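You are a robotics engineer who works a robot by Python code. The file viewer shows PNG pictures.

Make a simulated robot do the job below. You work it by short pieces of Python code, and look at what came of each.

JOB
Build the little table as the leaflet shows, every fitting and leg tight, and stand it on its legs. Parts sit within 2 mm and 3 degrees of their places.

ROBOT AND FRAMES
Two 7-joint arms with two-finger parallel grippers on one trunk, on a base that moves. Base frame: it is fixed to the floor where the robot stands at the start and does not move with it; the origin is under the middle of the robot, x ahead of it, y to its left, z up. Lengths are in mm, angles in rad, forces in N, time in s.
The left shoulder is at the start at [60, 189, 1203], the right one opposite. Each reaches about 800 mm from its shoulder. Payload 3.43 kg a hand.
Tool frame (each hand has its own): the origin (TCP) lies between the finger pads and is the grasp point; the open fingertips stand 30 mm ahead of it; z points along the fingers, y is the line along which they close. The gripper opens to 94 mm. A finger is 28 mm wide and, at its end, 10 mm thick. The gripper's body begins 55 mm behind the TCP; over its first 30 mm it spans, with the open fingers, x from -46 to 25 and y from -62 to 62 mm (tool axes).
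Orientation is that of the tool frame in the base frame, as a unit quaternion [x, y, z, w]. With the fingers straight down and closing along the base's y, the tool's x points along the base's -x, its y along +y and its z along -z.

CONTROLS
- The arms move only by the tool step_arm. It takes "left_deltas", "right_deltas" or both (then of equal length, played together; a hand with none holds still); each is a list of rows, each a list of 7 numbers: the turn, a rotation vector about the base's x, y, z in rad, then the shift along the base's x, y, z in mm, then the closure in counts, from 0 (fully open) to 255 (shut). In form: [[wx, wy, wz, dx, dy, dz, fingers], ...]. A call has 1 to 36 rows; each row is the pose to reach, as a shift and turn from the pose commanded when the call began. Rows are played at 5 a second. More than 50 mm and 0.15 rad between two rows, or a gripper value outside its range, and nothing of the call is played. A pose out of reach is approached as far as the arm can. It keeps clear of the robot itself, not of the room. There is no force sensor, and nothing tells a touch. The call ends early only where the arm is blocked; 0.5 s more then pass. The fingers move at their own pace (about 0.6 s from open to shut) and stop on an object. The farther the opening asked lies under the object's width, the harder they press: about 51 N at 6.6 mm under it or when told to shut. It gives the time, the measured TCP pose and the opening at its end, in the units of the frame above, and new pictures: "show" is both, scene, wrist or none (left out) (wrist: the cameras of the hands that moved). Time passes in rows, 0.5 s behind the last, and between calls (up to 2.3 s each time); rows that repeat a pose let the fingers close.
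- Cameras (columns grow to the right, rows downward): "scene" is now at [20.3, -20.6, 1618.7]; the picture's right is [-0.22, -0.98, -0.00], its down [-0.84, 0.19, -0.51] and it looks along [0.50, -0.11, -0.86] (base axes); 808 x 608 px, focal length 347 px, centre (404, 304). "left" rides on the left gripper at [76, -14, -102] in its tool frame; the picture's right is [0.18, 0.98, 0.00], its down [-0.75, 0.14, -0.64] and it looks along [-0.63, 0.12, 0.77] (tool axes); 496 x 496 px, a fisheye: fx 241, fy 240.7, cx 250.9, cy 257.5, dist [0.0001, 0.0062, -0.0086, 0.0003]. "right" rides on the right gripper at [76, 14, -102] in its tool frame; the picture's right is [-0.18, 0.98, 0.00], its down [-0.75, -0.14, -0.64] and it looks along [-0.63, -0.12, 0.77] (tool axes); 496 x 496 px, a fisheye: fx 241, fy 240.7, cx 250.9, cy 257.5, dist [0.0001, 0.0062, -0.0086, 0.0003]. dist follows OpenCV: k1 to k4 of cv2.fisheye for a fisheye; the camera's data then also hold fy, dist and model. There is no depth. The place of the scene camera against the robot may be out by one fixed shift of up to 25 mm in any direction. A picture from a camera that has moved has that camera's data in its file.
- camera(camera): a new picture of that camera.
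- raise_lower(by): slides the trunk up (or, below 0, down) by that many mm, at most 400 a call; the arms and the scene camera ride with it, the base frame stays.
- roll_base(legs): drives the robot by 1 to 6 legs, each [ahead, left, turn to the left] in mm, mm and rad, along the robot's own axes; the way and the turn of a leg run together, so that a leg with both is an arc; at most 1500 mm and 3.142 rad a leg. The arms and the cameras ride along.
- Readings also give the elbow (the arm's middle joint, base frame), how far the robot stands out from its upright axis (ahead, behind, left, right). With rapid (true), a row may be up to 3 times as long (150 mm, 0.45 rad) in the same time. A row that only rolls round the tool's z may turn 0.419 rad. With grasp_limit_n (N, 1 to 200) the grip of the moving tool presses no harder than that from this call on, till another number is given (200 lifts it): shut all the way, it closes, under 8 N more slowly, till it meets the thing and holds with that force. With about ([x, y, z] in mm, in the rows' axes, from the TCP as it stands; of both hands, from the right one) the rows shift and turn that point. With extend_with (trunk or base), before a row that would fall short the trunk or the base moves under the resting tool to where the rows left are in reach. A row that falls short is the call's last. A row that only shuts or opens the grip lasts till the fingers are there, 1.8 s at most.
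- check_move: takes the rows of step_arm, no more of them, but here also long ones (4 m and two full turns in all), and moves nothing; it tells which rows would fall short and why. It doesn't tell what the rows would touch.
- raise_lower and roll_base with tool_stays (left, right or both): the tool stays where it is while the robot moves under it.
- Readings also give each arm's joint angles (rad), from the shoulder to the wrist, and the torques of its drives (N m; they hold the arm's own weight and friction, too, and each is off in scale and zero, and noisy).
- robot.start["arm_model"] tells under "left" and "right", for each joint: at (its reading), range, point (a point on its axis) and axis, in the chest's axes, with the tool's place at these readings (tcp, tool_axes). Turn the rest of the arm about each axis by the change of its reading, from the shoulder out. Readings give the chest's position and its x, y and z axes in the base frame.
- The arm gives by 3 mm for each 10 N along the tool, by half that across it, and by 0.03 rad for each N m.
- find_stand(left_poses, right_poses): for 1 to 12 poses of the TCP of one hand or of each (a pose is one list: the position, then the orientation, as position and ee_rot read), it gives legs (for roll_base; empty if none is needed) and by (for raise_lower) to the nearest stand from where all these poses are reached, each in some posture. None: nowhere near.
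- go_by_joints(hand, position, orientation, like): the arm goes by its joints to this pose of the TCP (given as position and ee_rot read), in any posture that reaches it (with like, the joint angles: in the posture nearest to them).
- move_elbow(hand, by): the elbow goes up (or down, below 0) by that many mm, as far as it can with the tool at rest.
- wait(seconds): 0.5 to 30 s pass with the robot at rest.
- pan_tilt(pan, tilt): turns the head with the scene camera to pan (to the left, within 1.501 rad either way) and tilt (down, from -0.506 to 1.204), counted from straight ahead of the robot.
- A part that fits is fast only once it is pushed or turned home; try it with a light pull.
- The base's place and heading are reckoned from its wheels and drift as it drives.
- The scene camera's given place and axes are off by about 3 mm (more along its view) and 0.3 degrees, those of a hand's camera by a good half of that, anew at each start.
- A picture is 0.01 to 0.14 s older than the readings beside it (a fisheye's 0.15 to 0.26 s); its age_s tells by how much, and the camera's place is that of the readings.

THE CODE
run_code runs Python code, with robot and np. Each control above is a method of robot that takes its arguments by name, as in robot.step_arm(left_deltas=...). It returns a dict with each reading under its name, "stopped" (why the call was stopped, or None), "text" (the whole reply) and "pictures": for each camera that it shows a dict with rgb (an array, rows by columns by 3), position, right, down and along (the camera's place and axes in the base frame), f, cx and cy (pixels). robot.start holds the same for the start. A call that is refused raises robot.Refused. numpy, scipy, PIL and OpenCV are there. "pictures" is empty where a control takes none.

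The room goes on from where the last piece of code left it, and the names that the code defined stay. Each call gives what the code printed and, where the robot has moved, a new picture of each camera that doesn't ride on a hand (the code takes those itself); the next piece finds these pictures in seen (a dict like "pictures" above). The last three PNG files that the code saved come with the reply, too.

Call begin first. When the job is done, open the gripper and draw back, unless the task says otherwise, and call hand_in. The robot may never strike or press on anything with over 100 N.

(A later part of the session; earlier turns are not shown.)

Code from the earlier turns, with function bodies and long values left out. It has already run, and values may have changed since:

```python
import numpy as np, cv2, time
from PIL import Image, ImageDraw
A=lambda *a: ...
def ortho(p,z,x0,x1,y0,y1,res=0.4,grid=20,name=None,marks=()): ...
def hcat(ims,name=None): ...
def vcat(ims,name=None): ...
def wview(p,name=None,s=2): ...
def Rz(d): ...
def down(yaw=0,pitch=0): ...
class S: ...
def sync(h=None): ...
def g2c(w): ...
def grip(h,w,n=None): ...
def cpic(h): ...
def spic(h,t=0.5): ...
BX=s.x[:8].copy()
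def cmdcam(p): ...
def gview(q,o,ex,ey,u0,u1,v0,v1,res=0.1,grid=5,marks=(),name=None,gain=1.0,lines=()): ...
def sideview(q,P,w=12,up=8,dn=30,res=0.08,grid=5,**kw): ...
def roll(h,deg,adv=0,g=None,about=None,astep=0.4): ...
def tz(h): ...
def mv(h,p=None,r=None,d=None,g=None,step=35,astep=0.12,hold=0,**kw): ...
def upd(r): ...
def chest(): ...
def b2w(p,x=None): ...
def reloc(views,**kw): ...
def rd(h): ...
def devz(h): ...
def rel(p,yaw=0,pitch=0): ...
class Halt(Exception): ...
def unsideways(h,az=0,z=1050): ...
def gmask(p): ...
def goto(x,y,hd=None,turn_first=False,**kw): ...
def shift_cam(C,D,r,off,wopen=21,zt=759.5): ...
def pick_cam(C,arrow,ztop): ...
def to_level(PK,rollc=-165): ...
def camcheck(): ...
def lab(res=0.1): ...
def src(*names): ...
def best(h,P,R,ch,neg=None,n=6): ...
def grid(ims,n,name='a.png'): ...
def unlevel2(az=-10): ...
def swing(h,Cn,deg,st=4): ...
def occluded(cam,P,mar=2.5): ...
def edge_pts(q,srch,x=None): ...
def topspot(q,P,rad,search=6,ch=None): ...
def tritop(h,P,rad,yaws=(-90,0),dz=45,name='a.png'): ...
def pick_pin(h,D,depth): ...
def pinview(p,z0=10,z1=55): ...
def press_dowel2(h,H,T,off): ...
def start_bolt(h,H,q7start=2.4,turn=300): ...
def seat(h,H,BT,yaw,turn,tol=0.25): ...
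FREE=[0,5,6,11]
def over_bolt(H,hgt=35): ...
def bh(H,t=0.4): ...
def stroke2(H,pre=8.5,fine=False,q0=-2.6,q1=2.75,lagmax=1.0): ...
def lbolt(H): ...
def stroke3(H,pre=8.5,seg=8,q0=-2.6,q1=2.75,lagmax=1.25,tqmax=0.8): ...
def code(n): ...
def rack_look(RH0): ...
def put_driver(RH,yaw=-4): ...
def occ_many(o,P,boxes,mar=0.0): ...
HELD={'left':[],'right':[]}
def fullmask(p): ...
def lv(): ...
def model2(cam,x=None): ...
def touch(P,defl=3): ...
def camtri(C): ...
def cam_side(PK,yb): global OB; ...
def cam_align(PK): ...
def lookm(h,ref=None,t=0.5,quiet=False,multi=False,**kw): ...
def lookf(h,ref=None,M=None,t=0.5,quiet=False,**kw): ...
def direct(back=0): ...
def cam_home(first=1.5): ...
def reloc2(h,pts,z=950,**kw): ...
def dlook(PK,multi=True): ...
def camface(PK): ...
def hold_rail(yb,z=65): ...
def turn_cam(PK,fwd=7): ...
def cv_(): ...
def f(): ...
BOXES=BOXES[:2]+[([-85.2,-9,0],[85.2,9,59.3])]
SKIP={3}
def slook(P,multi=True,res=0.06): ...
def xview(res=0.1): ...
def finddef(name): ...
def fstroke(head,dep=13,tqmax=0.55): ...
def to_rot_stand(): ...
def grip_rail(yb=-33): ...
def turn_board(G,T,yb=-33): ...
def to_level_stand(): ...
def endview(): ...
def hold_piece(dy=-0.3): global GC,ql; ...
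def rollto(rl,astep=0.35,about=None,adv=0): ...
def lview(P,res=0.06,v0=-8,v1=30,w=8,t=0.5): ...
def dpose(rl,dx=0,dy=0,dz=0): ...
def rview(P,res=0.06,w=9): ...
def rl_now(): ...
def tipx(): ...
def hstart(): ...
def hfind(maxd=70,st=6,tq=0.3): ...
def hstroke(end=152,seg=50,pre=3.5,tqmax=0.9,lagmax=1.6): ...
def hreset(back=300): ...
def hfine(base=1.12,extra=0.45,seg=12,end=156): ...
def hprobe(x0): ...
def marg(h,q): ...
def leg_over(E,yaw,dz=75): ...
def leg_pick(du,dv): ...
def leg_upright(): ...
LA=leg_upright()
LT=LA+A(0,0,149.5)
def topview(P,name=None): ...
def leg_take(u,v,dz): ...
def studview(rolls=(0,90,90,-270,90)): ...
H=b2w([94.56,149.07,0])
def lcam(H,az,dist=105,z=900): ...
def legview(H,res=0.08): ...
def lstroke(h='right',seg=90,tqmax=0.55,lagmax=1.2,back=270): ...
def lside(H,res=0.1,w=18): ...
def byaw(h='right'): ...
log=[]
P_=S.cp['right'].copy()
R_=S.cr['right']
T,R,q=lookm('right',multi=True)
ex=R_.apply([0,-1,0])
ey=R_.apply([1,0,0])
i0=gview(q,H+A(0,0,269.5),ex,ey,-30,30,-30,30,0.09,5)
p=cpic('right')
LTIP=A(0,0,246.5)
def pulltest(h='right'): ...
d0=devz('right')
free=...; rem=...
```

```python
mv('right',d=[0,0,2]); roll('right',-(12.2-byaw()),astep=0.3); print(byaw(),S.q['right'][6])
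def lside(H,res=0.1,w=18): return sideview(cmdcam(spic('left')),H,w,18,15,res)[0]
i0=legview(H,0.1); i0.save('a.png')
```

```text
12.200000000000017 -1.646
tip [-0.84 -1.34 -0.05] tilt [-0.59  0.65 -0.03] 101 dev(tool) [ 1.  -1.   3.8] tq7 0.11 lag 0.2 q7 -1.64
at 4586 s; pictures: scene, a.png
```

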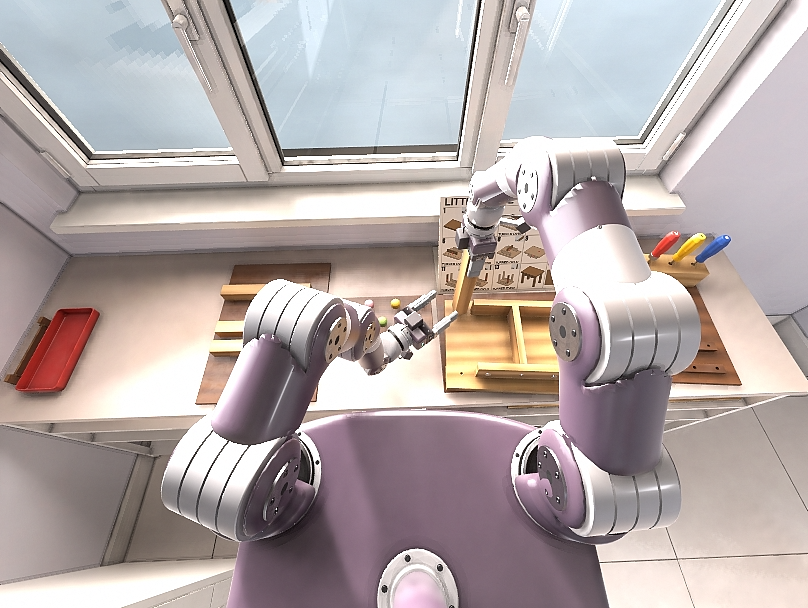

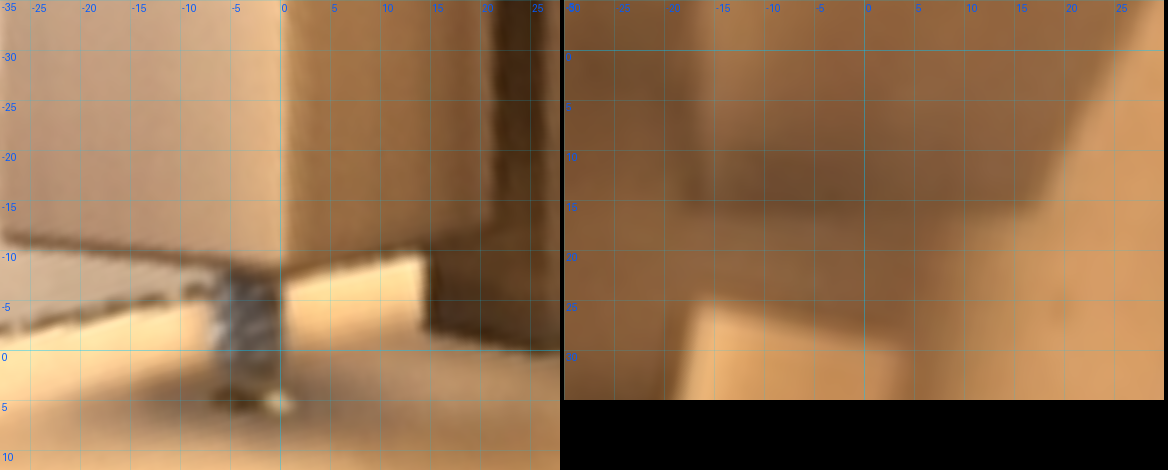

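```python
def leg_catch(H,turn=240):
    ims=[lside(H)]; d0=devz('right'); print('d0',d0)
    for k in range(6):
        mv('right',d=[0,0,-2.2],step=2); print(rd('right'))
        if devz('right')-d0>2.3: break
    mv('right',d=[0,0,-max(0,4.2-(devz('right')-d0))]); ims.append(lside(H)); print(rd('right')); pre=devz('right')-d0
    left=turn
    while left>0:
        s_=min(90,left); roll('right',s_,s_/300,astep=0.2); left-=s_; print(rd('right'))
        if tz('right')<-2: break
    ims.append(lside(H)); mv('right',d=[0,0,pre],step=1.5); ok=pulltest(); ims.append(lside(H)); hcat(ims,'a.png'); return ok
mv('right',d=[0.3,-1.0,0]); print(leg_catch(H), byaw())
```

```text
d0 -3.8361484094567695
dev(tool) [0.6 1.4 3.3] tq7 0.08 lag 0.2 q7 -1.64
dev(tool) [ 1.2 -1.2  4.2] tq7 0.08 lag 0.1 q7 -1.65
dev(tool) [1.6 0.6 2.5] tq7 0.11 lag 0.2 q7 -1.64
dev(tool) [ 0.7 -0.3  1.2] tq7 0.07 lag -0.0 q7 -1.64
dev(tool) [ 1.1 -0.6 -1.9] tq7 0.04 lag -0.0 q7 -1.64
dev(tool) [-1.  -0.8 -2.3] tq7 0.06 lag -0.1 q7 -0.08
dev(tool) [-1.1  1.1 -1.7] tq7 0.04 lag -0.3 q7 1.48
dev(tool) [ 0.1  0.6 -2.4] tq7 0.05 lag -0.2 q7 2.53
pull -3.1
True 42.200000000000045
at 4600 s; pictures: scene, a.png
```

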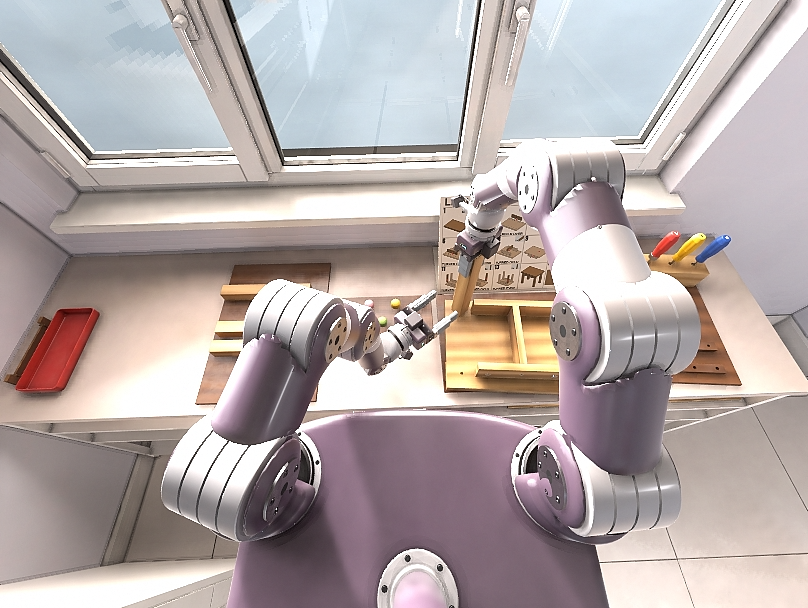

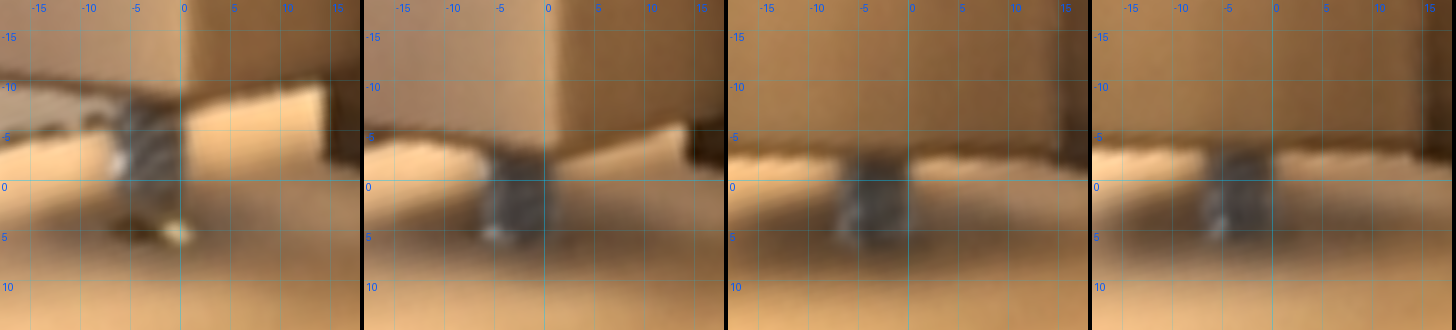

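```python
ims=[lside(H,w=30)]; print(rd('right')); mv('right',d=[0,0,4],step=1.5); ims.append(lside(H,w=30)); print(rd('right')); mv('right',d=[0,0,-5.5],step=1.5); ims.append(lside(H,w=30)); print(rd('right')); hcat(ims,'a.png')
```

```text
dev(tool) [-0.6  0.1  4.1] tq7 0.07 lag -0.1 q7 2.53
dev(tool) [-1.8  2.1  6.8] tq7 0.08 lag -0.1 q7 2.53
dev(tool) [-1.6  1.8  1.3] tq7 0.09 lag -0.1 q7 2.53
at 4604 s; pictures: scene, a.png
```

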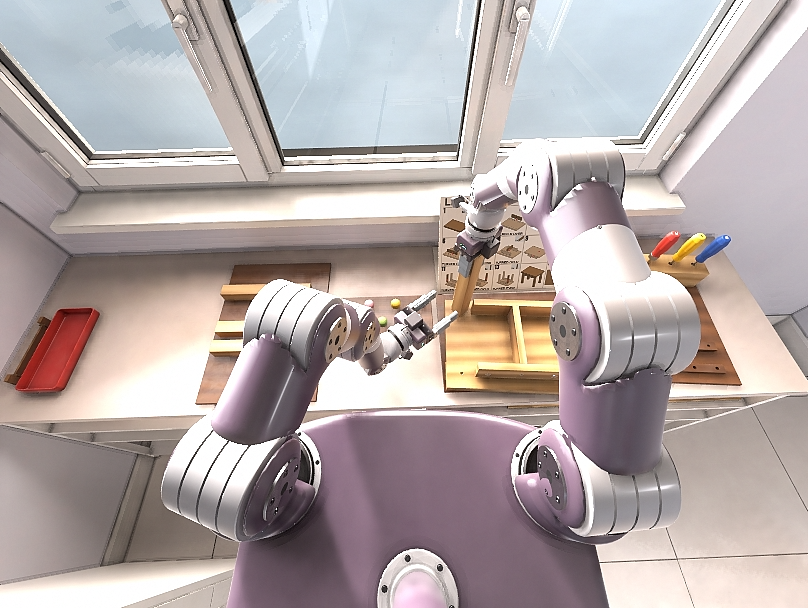

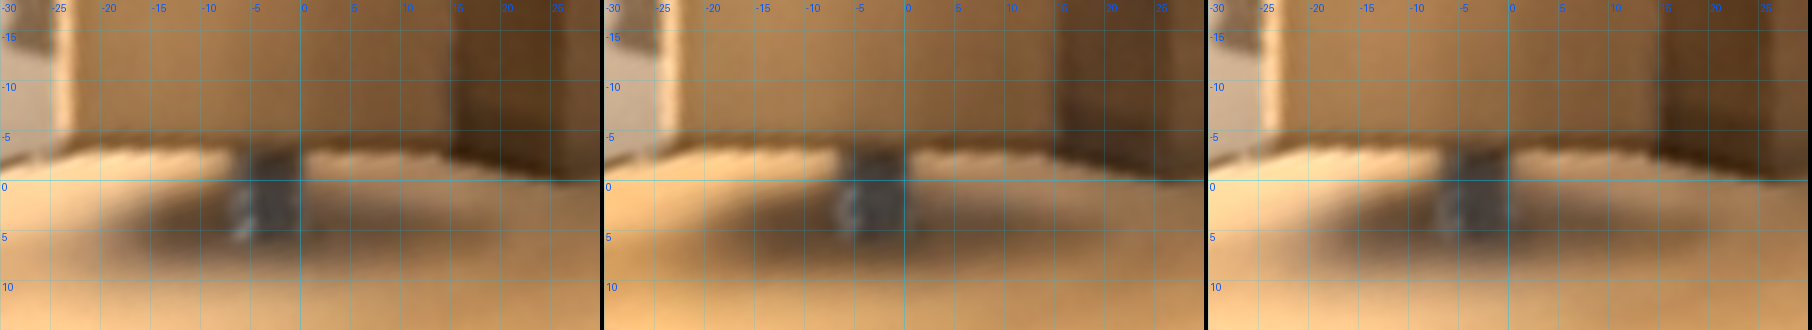

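```python
mv('right',d=[0,0,1.5])
def lstroke(h='right',seg=90,tqmax=0.55,lagmax=1.2,back=270,quiet=False):
    grip(h,66); roll(h,-back,astep=0.4); w=grip(h,0,200); log=[]; res=0; done=0; sg_=1 if h=='right' else -1
    while done<back-0.1:
        s_=min(seg,back-done); roll(h,s_,s_/288,astep=0.2); done+=s_; log.append((round(tz(h),1),round(S.tq[h][6],2)))
        if sg_*S.tq[h][6]>tqmax or tz(h)<-lagmax: res=1; break
    S.tot+=done; print(w,'tot',S.tot,'yaw %.1f'%byaw(h),log[-3:],S.cr[h].inv().apply(S.pos[h]-S.cp[h]).round(1)); return res
S.tot=240
for k in range(12):
    t=lstroke(seg=135 if k<10 else (15 if k==10 else 6),tqmax=0.35,lagmax=0.9)
    if t: break
lside(H).save('a.png')
```

```text
40.1 tot 510 yaw 42.2 [(0.1, 0.05), (0.2, 0.02)] [-0.9  1.4  3.5]
39.9 tot 780 yaw 42.2 [(0.2, 0.07), (0.3, 0.08)] [-0.5  1.6  2.9]
40.0 tot 1050 yaw 42.2 [(0.1, 0.04), (-0.1, 0.09)] [-1.8  1.4  2.4]
40.0 tot 1320 yaw 42.2 [(0.1, 0.1), (0.2, 0.05)] [0.3 1.5 3.3]
40.2 tot 1590 yaw 42.2 [(0.1, 0.05), (0.1, 0.11)] [-0.4  1.6  3.7]
40.1 tot 1860 yaw 42.2 [(-0.0, 0.06), (-0.1, 0.13)] [-0.4  1.5  2.5]
40.0 tot 2130 yaw 42.2 [(-0.0, 0.06), (-0.1, 0.06)] [-0.8  1.1  4. ]
40.2 tot 2400 yaw 42.2 [(-0.1, 0.05), (0.3, 0.03)] [0.1 1.  3.1]
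40.3 tot 2670 yaw 42.2 [(0.1, 0.1), (0.2, 0.06)] [-0.6  1.3  3.5]
40.1 tot 2940 yaw 42.2 [(0.1, 0.09), (0.1, 0.03)] [-0.3  0.7  3.3]
39.9 tot 3210 yaw 42.2 [(0.2, 0.08), (-0.0, 0.08), (0.1, 0.08)] [-0.8  1.1  4.3]
40.0 tot 3336 yaw 6.2 [(0.2, 0.04), (-0.1, 0.22), (-2.1, 0.89)] [-0.5 -1.9  4.4]
at 4738 s; pictures: scene, a.png
```

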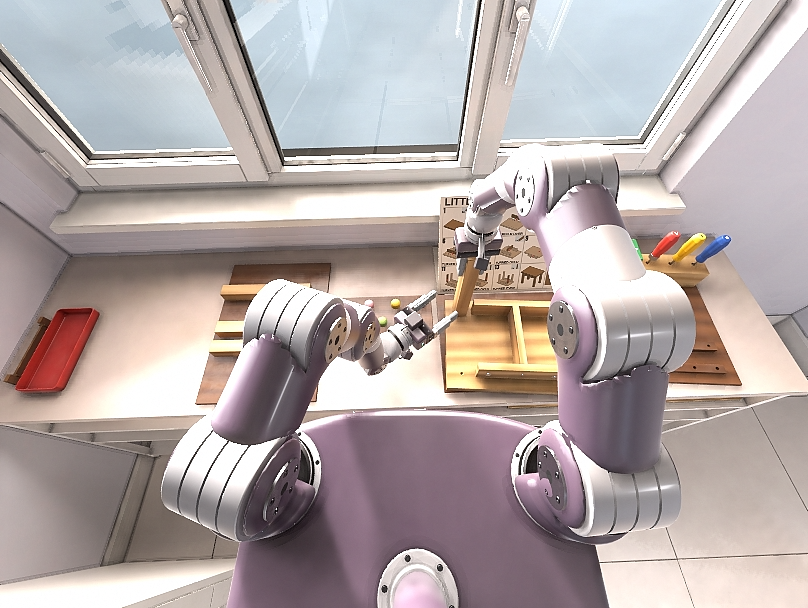

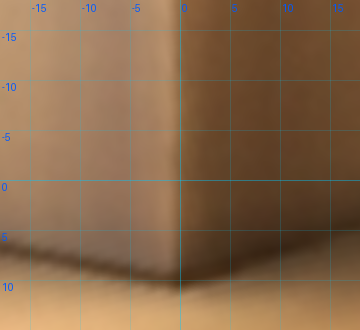

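```python
def ltight(to=-6.5,h='right',tqmax=2.6):
    log=[]
    while byaw(h)>to+0.05:
        roll(h,min(1.5,byaw(h)-to),astep=0.05); log.append((round(byaw(h),1),round(tz(h),1),round(S.tq[h][6],2),S.w[h]))
        if abs(S.tq[h][6])>tqmax: break
    print(log); log=[]
    for i in range(8):
        roll(h,-1.5,astep=0.05); log.append((round(byaw(h),1),round(tz(h),1),round(S.tq[h][6],2)))
        if abs(S.tq[h][6])<0.2: break
    print(log)
def lcheck(H):
    S.Pg=S.cp['right'].copy(); S.Rg=S.cr['right']; grip('right',70); mv('right',d=[0,0,70],step=15); HELD['right']=[]; T,R,q=lookm('right',multi=True)
    Rb=Rz(BX[3]); return gview(q,H+A(0,0,269.5),Rb.apply([0,-1,0]),Rb.apply([-1,0,0]),-30,30,-30,30,0.07,5),q
ltight(); i0,q=lcheck(H); hcat([i0,wview(q,s=1.7)],'a.png')
```

```text
[(4.7, -2.0, 1.16, 40.0), (3.2, -2.3, 1.31, 40.0), (1.7, -2.8, 1.45, 40.0), (0.2, -3.0, 1.64, 40.0), (-1.3, -3.3, 1.79, 40.0), (-2.8, -3.7, 1.94, 40.3), (-4.3, -3.6, 1.98, 40.7), (-5.8, -3.6, 1.9, 41.1), (-6.5, -3.6, 1.98, 40.8)]
[(-5.0, -2.0, 1.33), (-3.5, -0.6, 0.57), (-2.0, -0.6, 0.4), (-0.5, 0.2, 0.18)]
right n 182 243 res 0.30 rel [ 658.86  -97.44 1077.15] true-cmd [-0.23 -4.02 -1.82] rot [0.4  0.42 0.35] read-cmd [-0.2 -1.4 -4.3] w 70.2
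at 4747 s; pictures: scene, a.png
```

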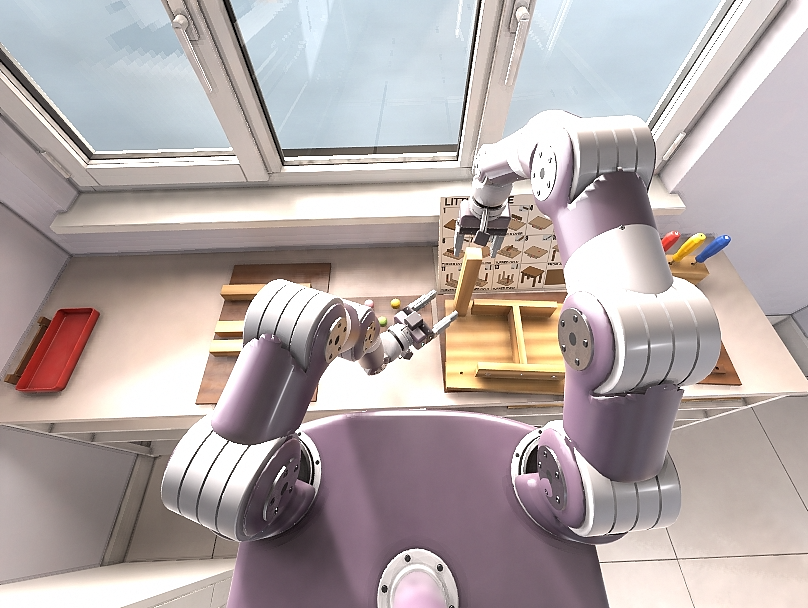

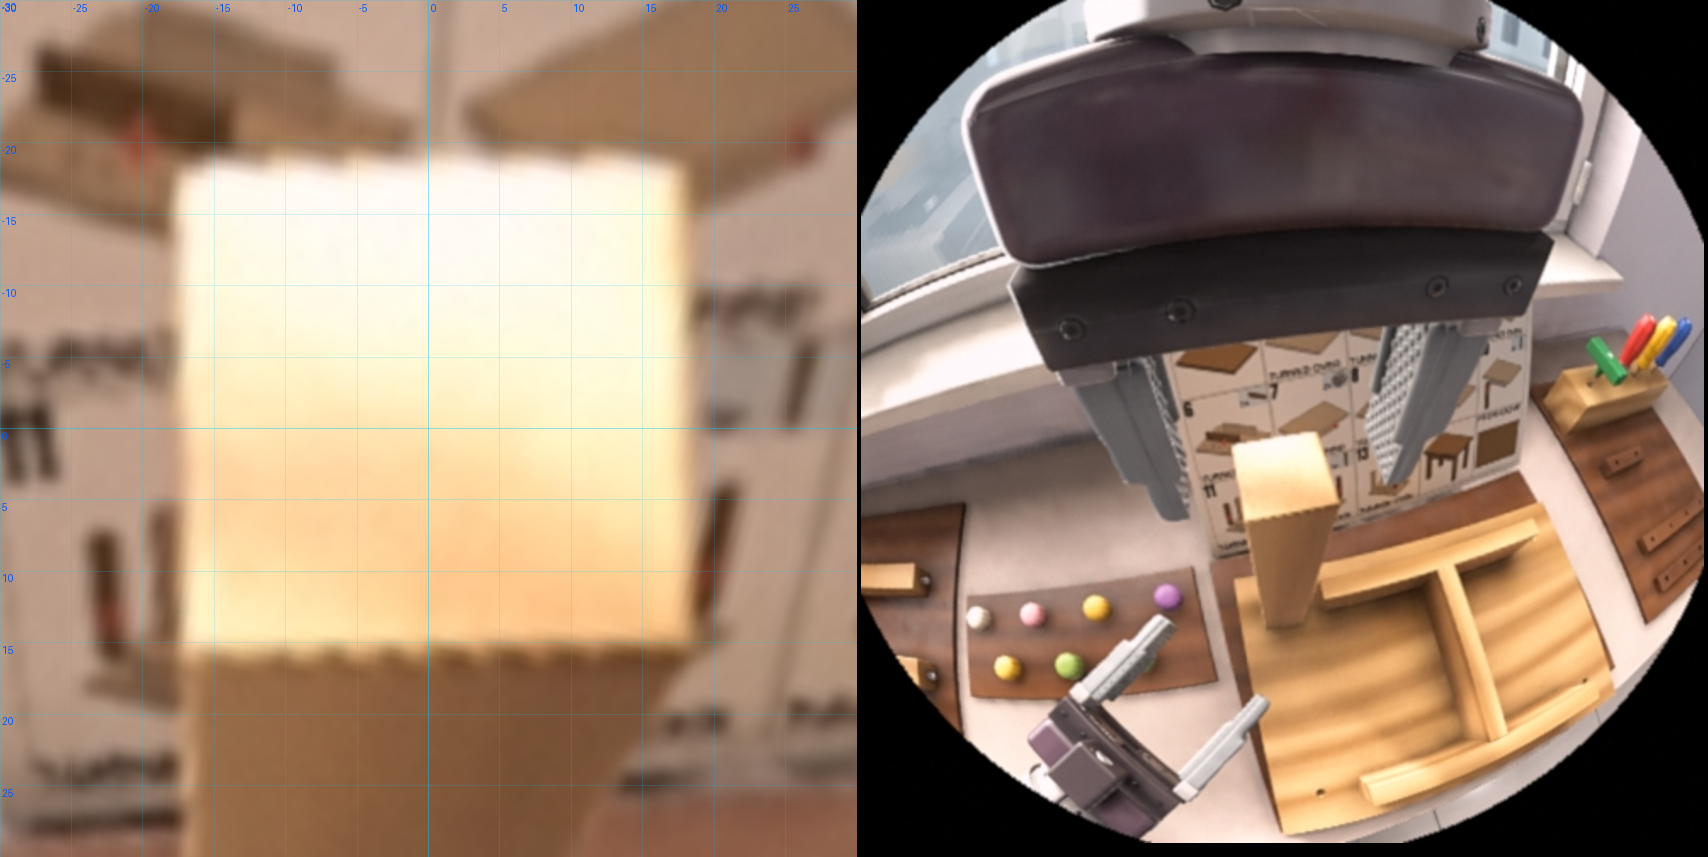

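```python
LEGS=[[94.56,149.07]]
def setboxes():
    global BOXES,SKIP,FREE
    BOXES=BOXES[:3]+[([x-18,y-18,0],[x+18,y+18,269.5]) for x,y in LEGS]; SKIP={3}|set(range(4,4+len(LEGS)))
    idx={(1,1):0,(1,-1):5,(-1,1):6,(-1,-1):11}; FREE=[j for j in(0,5,6,11) if j not in [idx[(int(np.sign(x)),int(np.sign(y)))] for x,y in LEGS]]
setboxes(); print(FREE)
mv('right',[S.cp['right'][0],S.cp['right'][1],1110]); mv('left',d=S.cr['left'].apply([0,0,-50])+A(0,0,70))
p,r=rel([360,-200,1110]); mv('right',p,r,astep=0.14)
unsideways('left',0,1000)
goto(100,215,0); upd(robot.raise_lower(by=1200-chest()[0][2])); sync(); print(S.cp)
mv('left',[540,400,920],down(90,0),astep=0.14,g=g2c(52)); A2=cmdcam(spic('left')); ortho(A2,787,480,790,280,480,0.3,20,'a.png')
```

```text
[5, 6, 11]
left [-0.    0.48  0.8   1.35  0.    0.52 -0.01]
base [ 98.351 216.758  -0.005] chest [152.5, 145.1, 1270.9]
{'left': array([562.335, 398.957, 929.378]), 'right': array([ 459.426,   10.596, 1035.978])}
at 4765 s; pictures: scene, a.png
```

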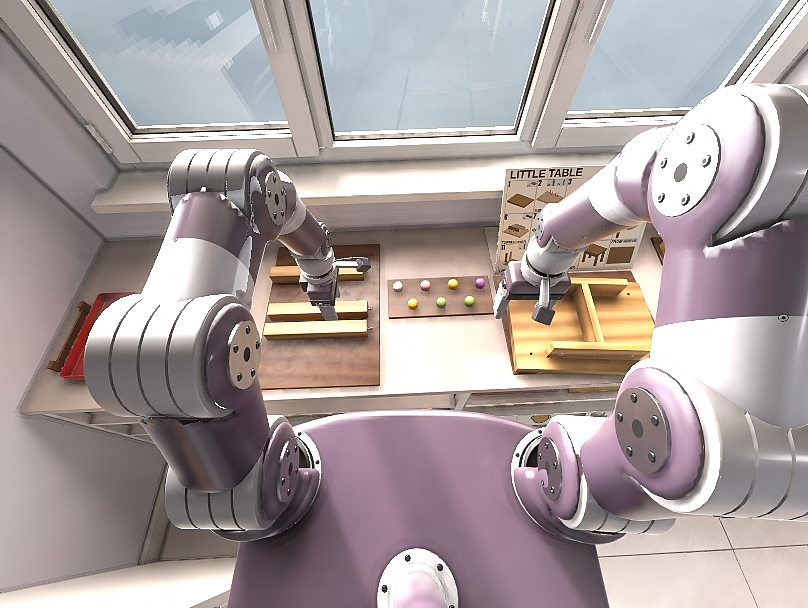

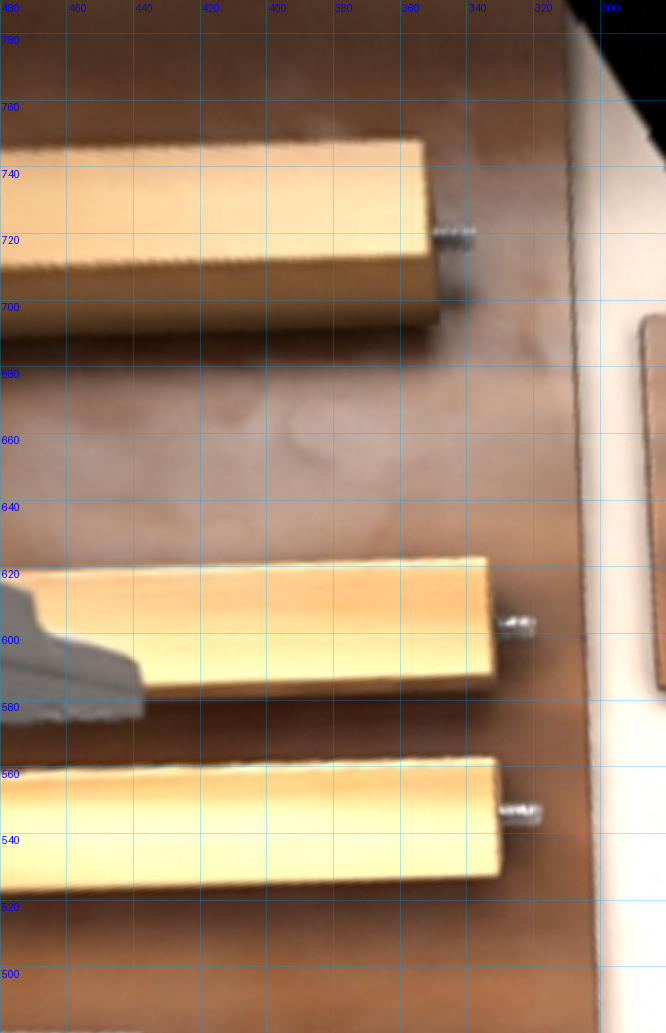

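```python
q=leg_over(A(545.0,330.8),91.8); print(S.q['left'])
```

```text
[ 0.129  0.623  0.859  1.306 -0.009  0.353  1.491]
at 4767 s; pictures: scene, a.png
```

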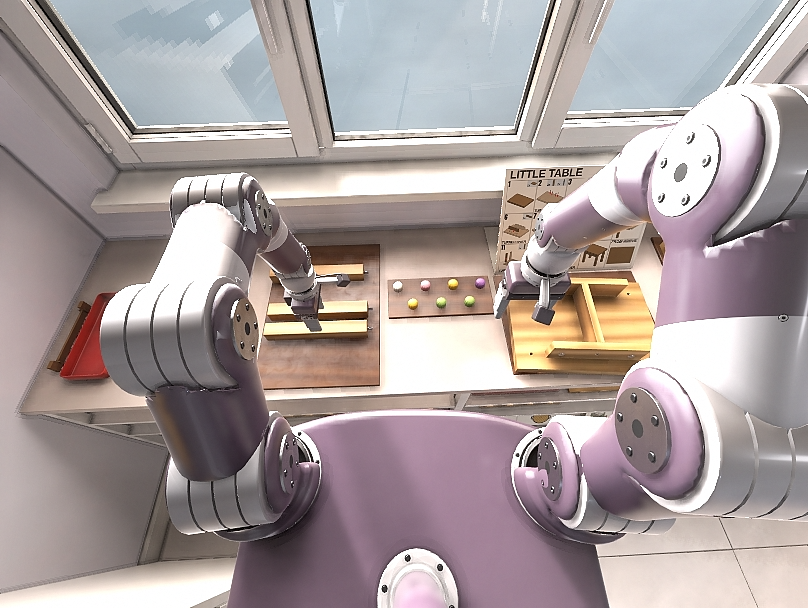

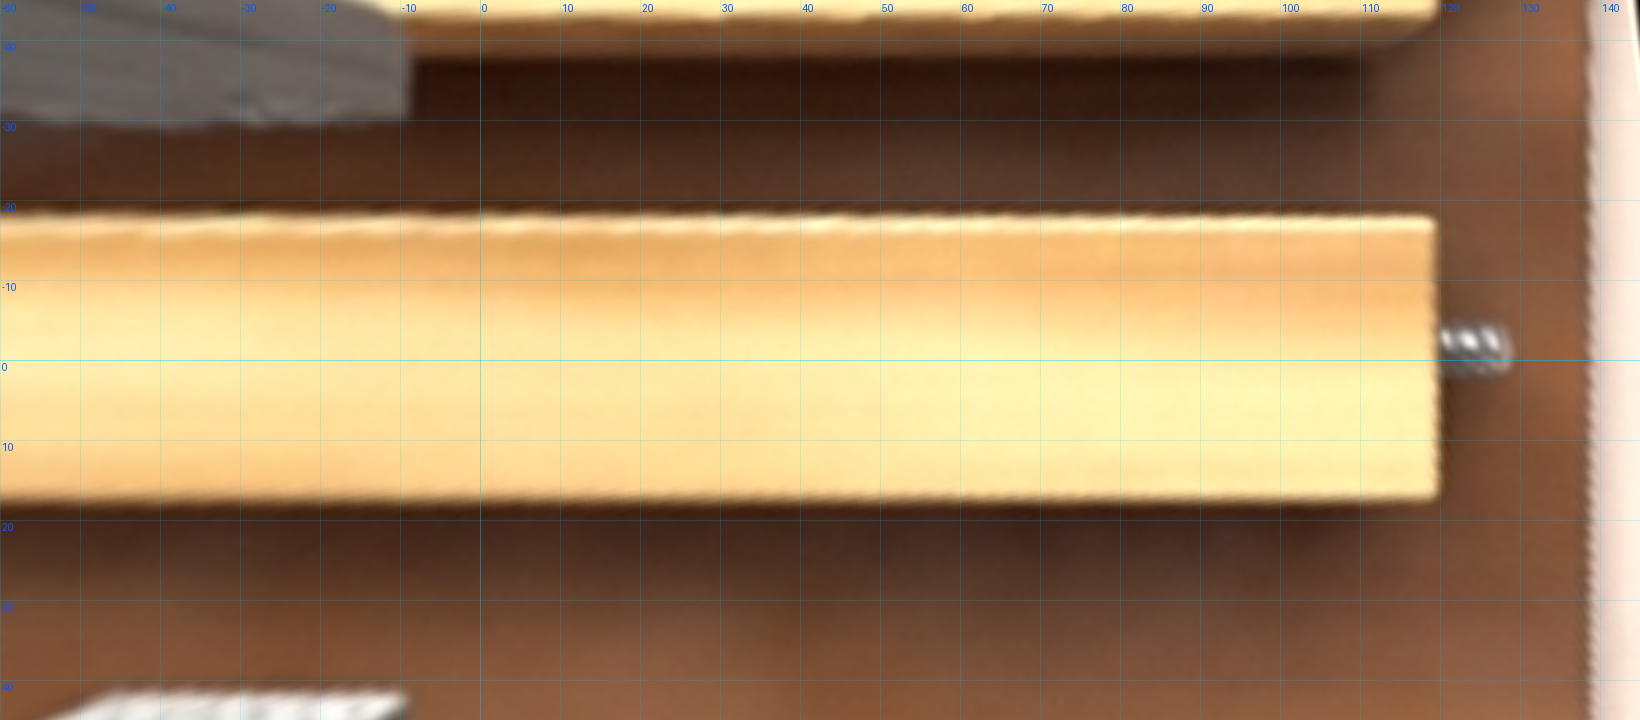

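```python
def leg_offer():
    global LA,LT
    upd(robot.raise_lower(by=1312-chest()[0][2])); sync()
    p,r=rel([360,-190,1160],20); mv('right',p,r,astep=0.14)
    LA=leg_upright(); LT=LA+A(0,0,151.5)
    mv('right',LT+A(-60,-120,65),S.Rb*down(45,0),g=g2c(66),astep=0.14); mv('right',LT+A(0,0,58),step=20)
    i0=topview(LT); roll('right',90,astep=0.3); i1=topview(LT); roll('right',-90,astep=0.3); hcat([i0,i1],'a.png')
leg_pick(-0.3,-0.2); leg_offer()
```

```text
dev(tool) [-1.4 -1.   1.4] tq7 -0.01 lag -0.2 q7 1.49
w 40.1 dev(tool) [-1.6 -1.3  1.3] tq7 0.03 lag -0.2 q7 1.49
40.1
[-0.16  0.05  1.18  1.44  0.31  0.03 -0.32]
[-0.16  0.05  1.63  1.09 -0.02 -0.5   0.01]
[-0.16  0.61  1.46  0.95 -0.01 -1.19 -0.  ]
[ 0.09  1.07  1.36  0.71 -0.87 -1.57 -0.  ]
at 4796 s; pictures: scene, a.png
```

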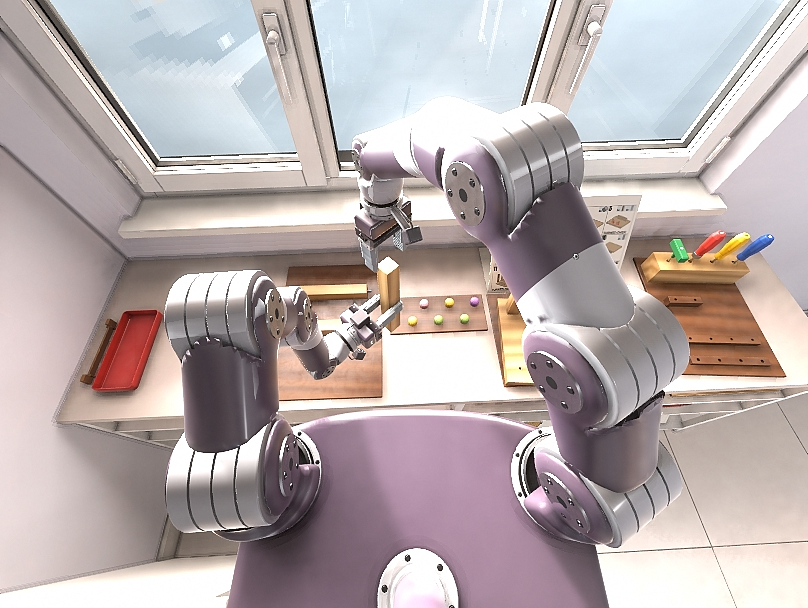

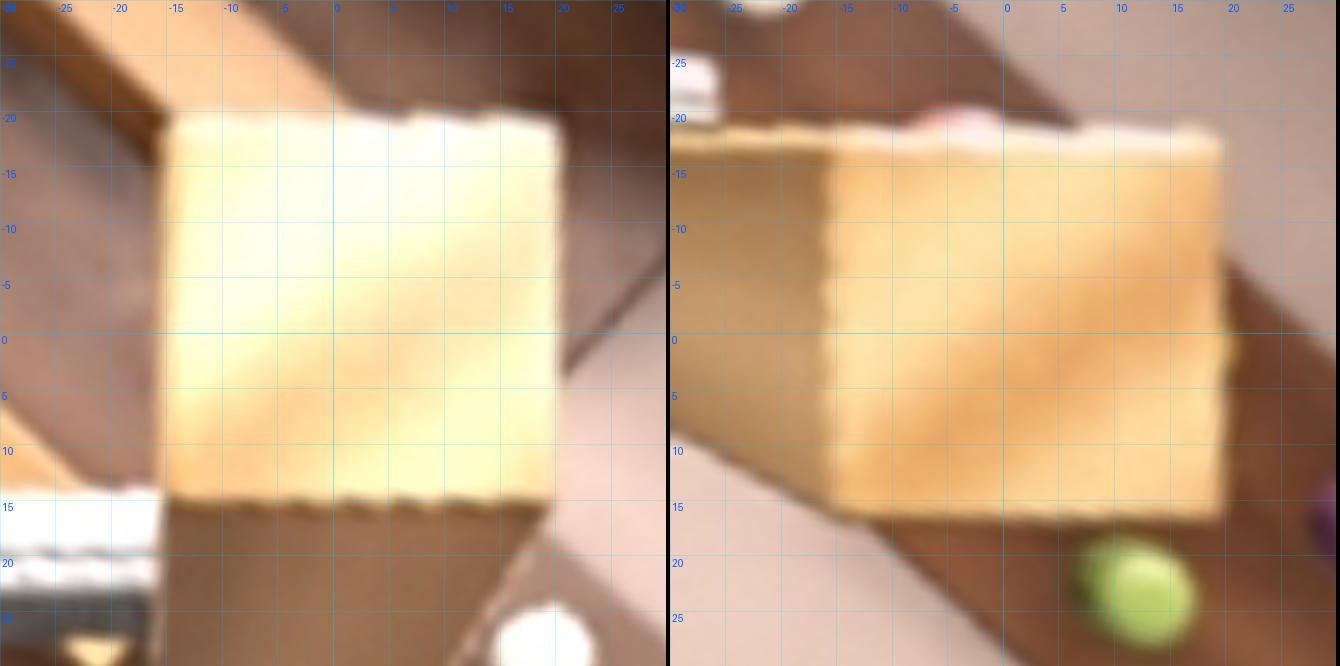

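```python
leg_take(2.2,-1.4,0.5); mv('left',d=[0,0,-75]); studview((0,90,90,-270)); Image.open('a.png').save('b.png')
p,r=rel([380,-150,1130],0); mv('right',p,r,astep=0.14); mv('left',d=[0,0,110])
goto(20,40,0); LO={'left':np.zeros(3),'right':np.zeros(3)}
vs=[]
for P,r in ((A(500,-230,1115),down(0,0)),(A(520,-180,1115),down(-30,0))):
    mv('right',P,r); vs.append(spic('right'))
reloc(vs); T,R,q=lookm('right',multi=True,dbg='a.png')
```

```text
dev(tool) [ 0.9 -1.  -1.1] tq7 0.09 lag -0.1 q7 -0.26
w 40.1 dev(tool) [ 0.2  0.2 -2. ] tq7 0.11 lag -0.1 q7 -0.25 dev(tool) [ 0.2  1.8 -0.1] tq7 -0.05 lag -0.1 q7 -0.00
dev(tool) [ 0.7 -0.6 -1. ] tq7 0.05 lag -0.1 q7 -0.25 {'left': 70.0, 'right': 40.1}
base [24.061 42.958 -0.008] chest [6.4, 22.0, 1309.2]
coarse [ 0.97 -3.   -3.   -1.25]
[[-0.97 -0.59 -0.67  0.64  3.   38.  ]
 [ 0.04 -0.    0.34  0.37  1.   35.  ]]
drift [-3.47 -3.3  -0.16 -0.74] base [23.843 39.426  0.005]
right n 134 162 res 0.13 rel [ 522.44 -183.11 1116.61] true-cmd [-0.15 -5.91  1.45] rot [0.83 0.09 0.05] read-cmd [2.4 1.5 0.7] w 40.1
at 4825 s; pictures: scene, b.png, a.png
```

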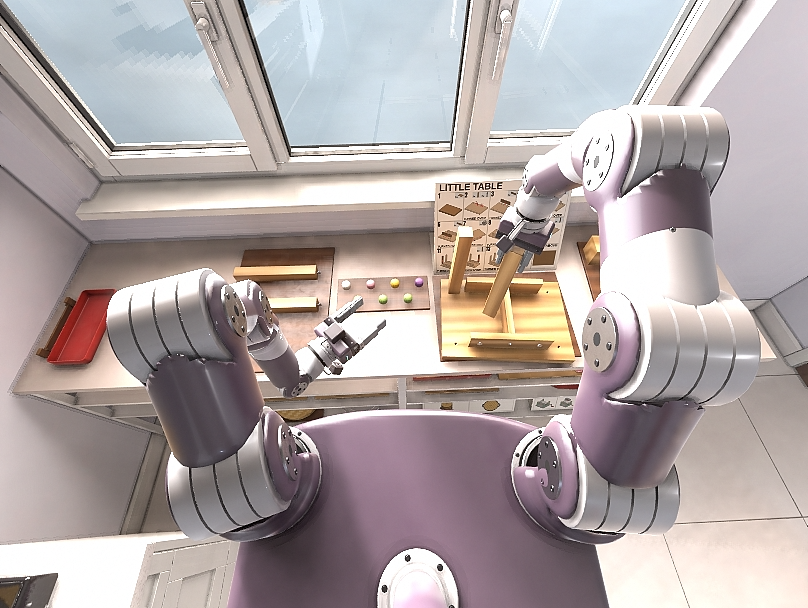

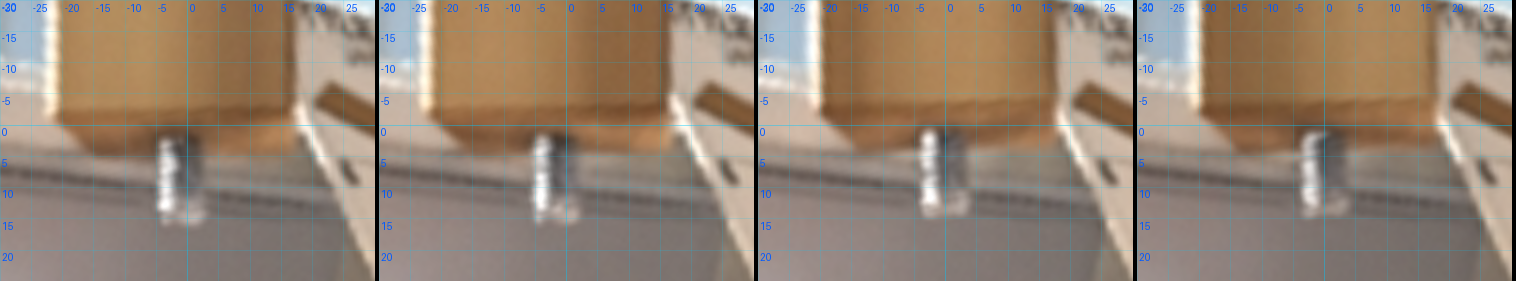

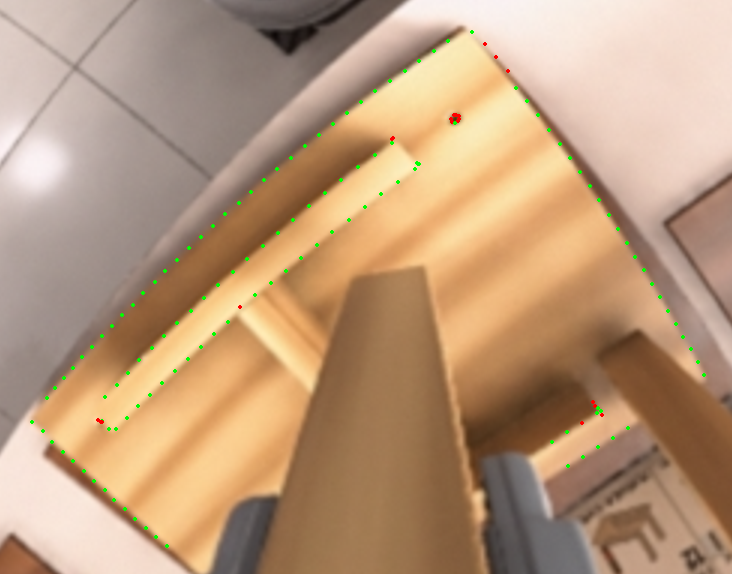

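```python
def leg_to_hole(H,az,dz=14):
    mv('right',A(H[0],H[1],1115),down(BX[3],0)); upd(robot.raise_lower(by=1262-chest()[0][2])); sync()
    mv('right',H+A(0,0,246.5+dz+10),down(BX[3],0),step=10); T,R,q=lookm('right',multi=True,quiet=True); e=H+A(0,0,dz)-(T+R.apply(LTIP)); print(e.round(1)); 
    if np.abs(e[:2]).max()>9: raise Halt('fit')
    mv('right',d=e,step=6)
    if az is not None: lcam(H,az)
    i0=legview(H,0.1); roll('right',-101.5,astep=0.3); print(byaw(),S.q['right'][6]); i1=legview(H,0.1); vcat([i0,i1],'a.png')
H=b2w([-94.56,149.07,0]); leg_to_hole(H,-70,8)
```

```text
[  1.5   2.4 -10.5]
[-0.11  1.28  1.15  0.64 -1.12 -1.54  0.06]
tip [ 0.01 -0.08  7.74] tilt [0.1  0.09 0.12] 114 dev(tool) [-0.5  1.4  1.5] tq7 0.08 lag 0.0 q7 0.18
11.5 -1.597
tip [-1.11 -1.7   8.41] tilt [-0.26  0.31 -0.05] 105 dev(tool) [-1.  -1.7  0.9] tq7 0.07 lag 0.2 q7 -1.60
at 4836 s; pictures: scene, a.png
```

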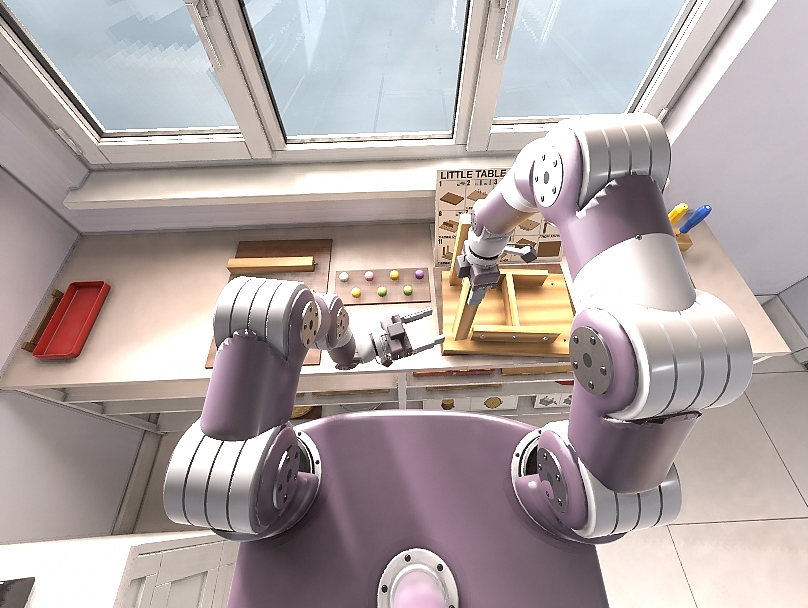

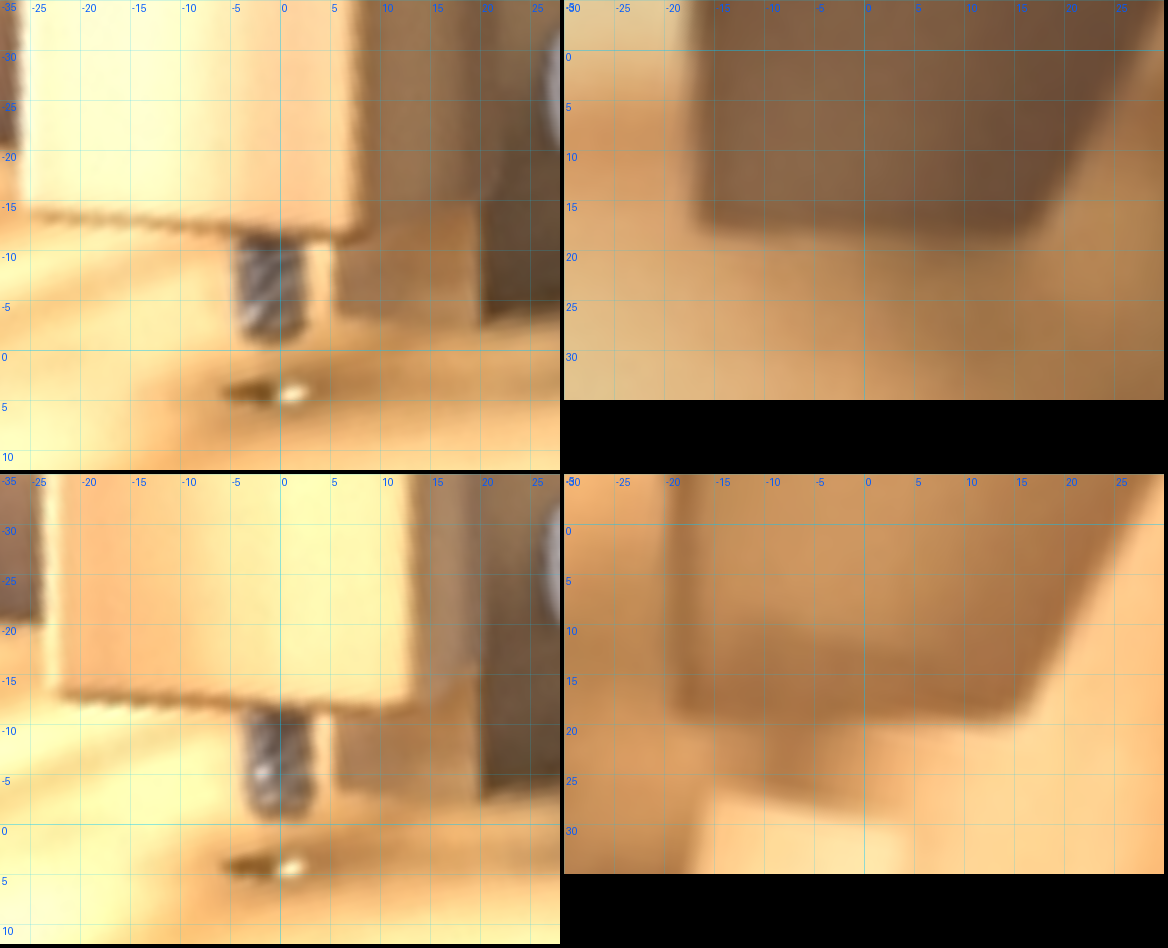

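```python
mv('right',d=[1.15,1.9,-2.5],step=2); ok=leg_catch(H); print(ok,byaw())
```

```text
d0 0.5921293788203458
dev(tool) [ 0.2 -1.2  1.8] tq7 0.08 lag 0.2 q7 -1.59
dev(tool) [-1.4 -1.7  0.8] tq7 0.29 lag 0.2 q7 -1.59
dev(tool) [-1.4 -1.5 -1.2] tq7 0.10 lag 0.2 q7 -1.59
dev(tool) [-1.5 -1.8 -3.4] tq7 0.14 lag 0.2 q7 -1.59
dev(tool) [-0.6 -2.6 -4.5] tq7 0.11 lag 0.2 q7 -1.60
dev(tool) [-2.5  0.4 -4.5] tq7 0.14 lag -0.0 q7 -0.02
dev(tool) [ 0.5  2.2 -4.5] tq7 0.07 lag -0.2 q7 1.55
dev(tool) [ 2.1 -0.7 -4.8] tq7 0.08 lag 0.1 q7 2.62
pull -4.5
True 41.5
at 4850 s; pictures: scene, a.png
```

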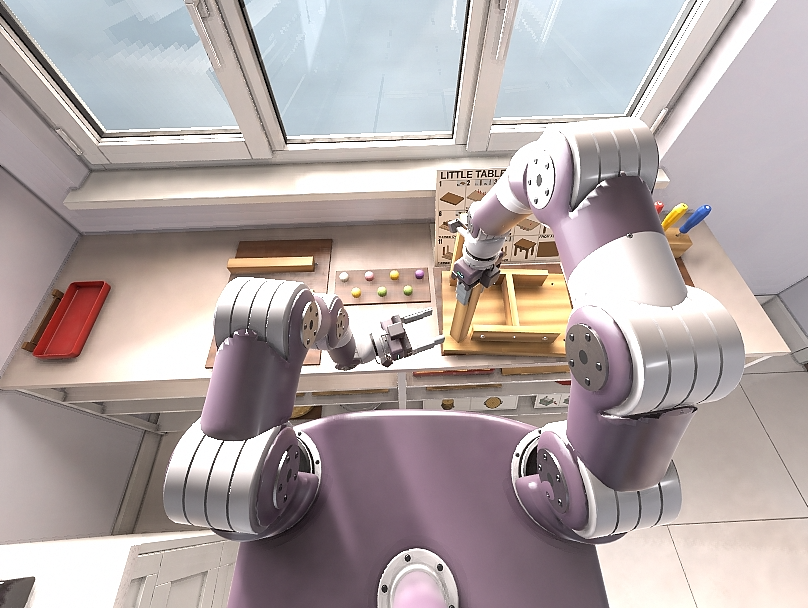

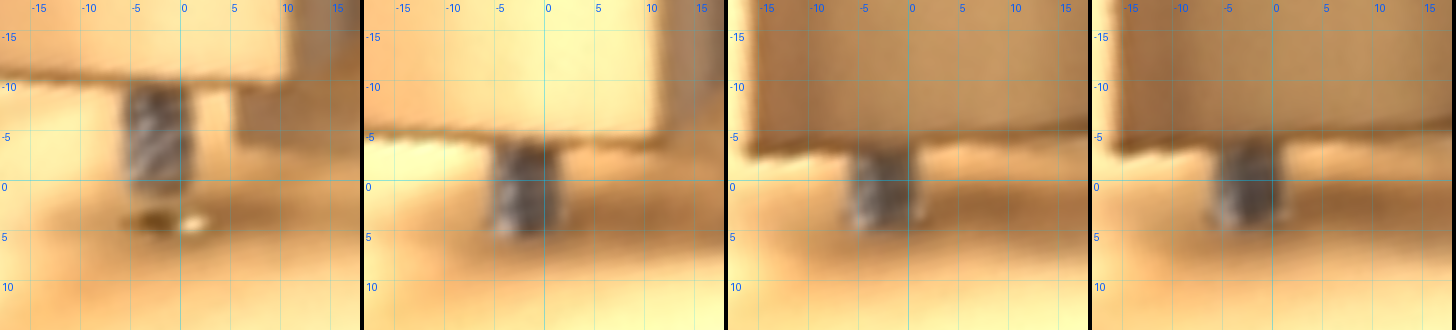

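```python
def leg_run(H,view=True):
    S.tot=240
    for k in range(13):
        t=lstroke(seg=135 if k<9 else (45 if k==9 else (15 if k==10 else 6)),tqmax=0.4,lagmax=1.0)
        if t: break
    if view: lside(H).save('a.png')
    return t
print(leg_run(H))
```

```text
39.8 tot 510 yaw 41.5 [(0.1, 0.11), (0.1, 0.05)] [ 0.6 -0.1  0.6]
39.9 tot 780 yaw 41.5 [(0.3, 0.1), (0.1, 0.09)] [0.8 0.4 1.1]
40.1 tot 1050 yaw 41.5 [(0.4, 0.07), (0.1, 0.07)] [-0.1 -0.4  1.5]
40.0 tot 1320 yaw 41.5 [(0.3, 0.03), (0.3, 0.08)] [1.3 0.7 1.1]
39.7 tot 1590 yaw 41.5 [(0.3, 0.06), (0.2, 0.05)] [0.3 0.8 1.5]
40.1 tot 1860 yaw 41.5 [(0.4, 0.09), (0.1, 0.06)] [0.8 0.2 0.4]
40.1 tot 2130 yaw 41.5 [(0.1, 0.1), (0.2, 0.03)] [0.6 0.2 1.4]
39.9 tot 2400 yaw 41.5 [(0.4, 0.1), (-0.0, 0.01)] [ 0.9 -0.3  0.7]
40.1 tot 2670 yaw 41.5 [(0.3, 0.03), (0.2, 0.06)] [1.8 0.4 0.8]
40.2 tot 2940 yaw 41.5 [(0.5, 0.07), (0.4, 0.04), (0.2, 0.08)] [ 0.5 -0.3  2.2]
40.0 tot 3195 yaw -33.5 [(0.0, 0.04), (0.2, 0.11), (-1.4, 0.77)] [ 2.1 -0.5  1.4]
1
at 4969 s; pictures: scene, a.png
```

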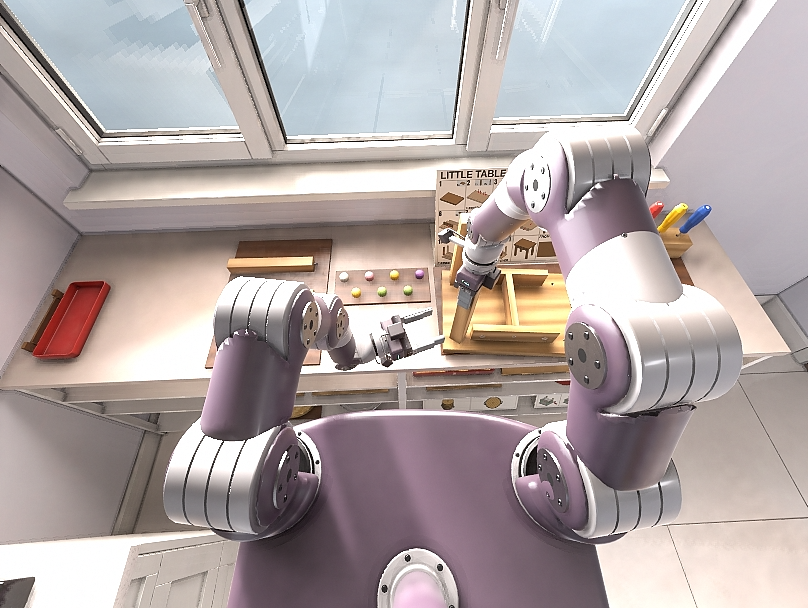

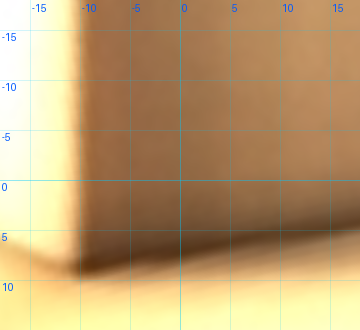

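```python
def leg_unscrew():
    h='right'; rem=S.tot; print('q7',S.q[h][6])
    while True:
        room=np.degrees(S.q[h][6]+2.6); s_=min(room,270,rem-215)
        roll(h,-s_,-s_/288,astep=0.25); rem-=s_
        if rem<700 and not pulltest(): print('free early',rem); return rem
        grip(h,66); n=int((np.degrees(2.75-S.q[h][6]))//90); roll(h,90*n,astep=0.4); w=grip(h,0,200)
        if rem<215.5: break
    d0=devz(h); mv(h,d=[0,0,3.5],step=1.5); print('rem',rem,'q7',S.q[h][6],w); free=False
    while S.q[h][6]>-2.7:
        s_=45 if rem>110 else 12
        roll(h,-s_,-s_/288,astep=0.2); rem-=s_; e=devz(h)-d0; print(round(rem),round(e,1),end=' | ')
        if e>-1.0: free=True; break
    print(free,rd(h),byaw()); return rem
rem=leg_unscrew(); lside(H).save('a.png')
```

```text
q7 2.318
pull -4.5
pull -4.5
pull -4.5
rem 215 q7 2.171 39.8
170 -2.8 | 125 -2.8 | 80 -2.8 | 68 -2.9 | 56 -3.0 | 44 -3.0 | 32 -2.9 | 20 -2.8 | 8 2.1 | True dev(tool) [-0.8 -1.5  2.4] tq7 0.12 lag 0.1 q7 -1.46 3.5
at 5082 s; pictures: scene, a.png
```

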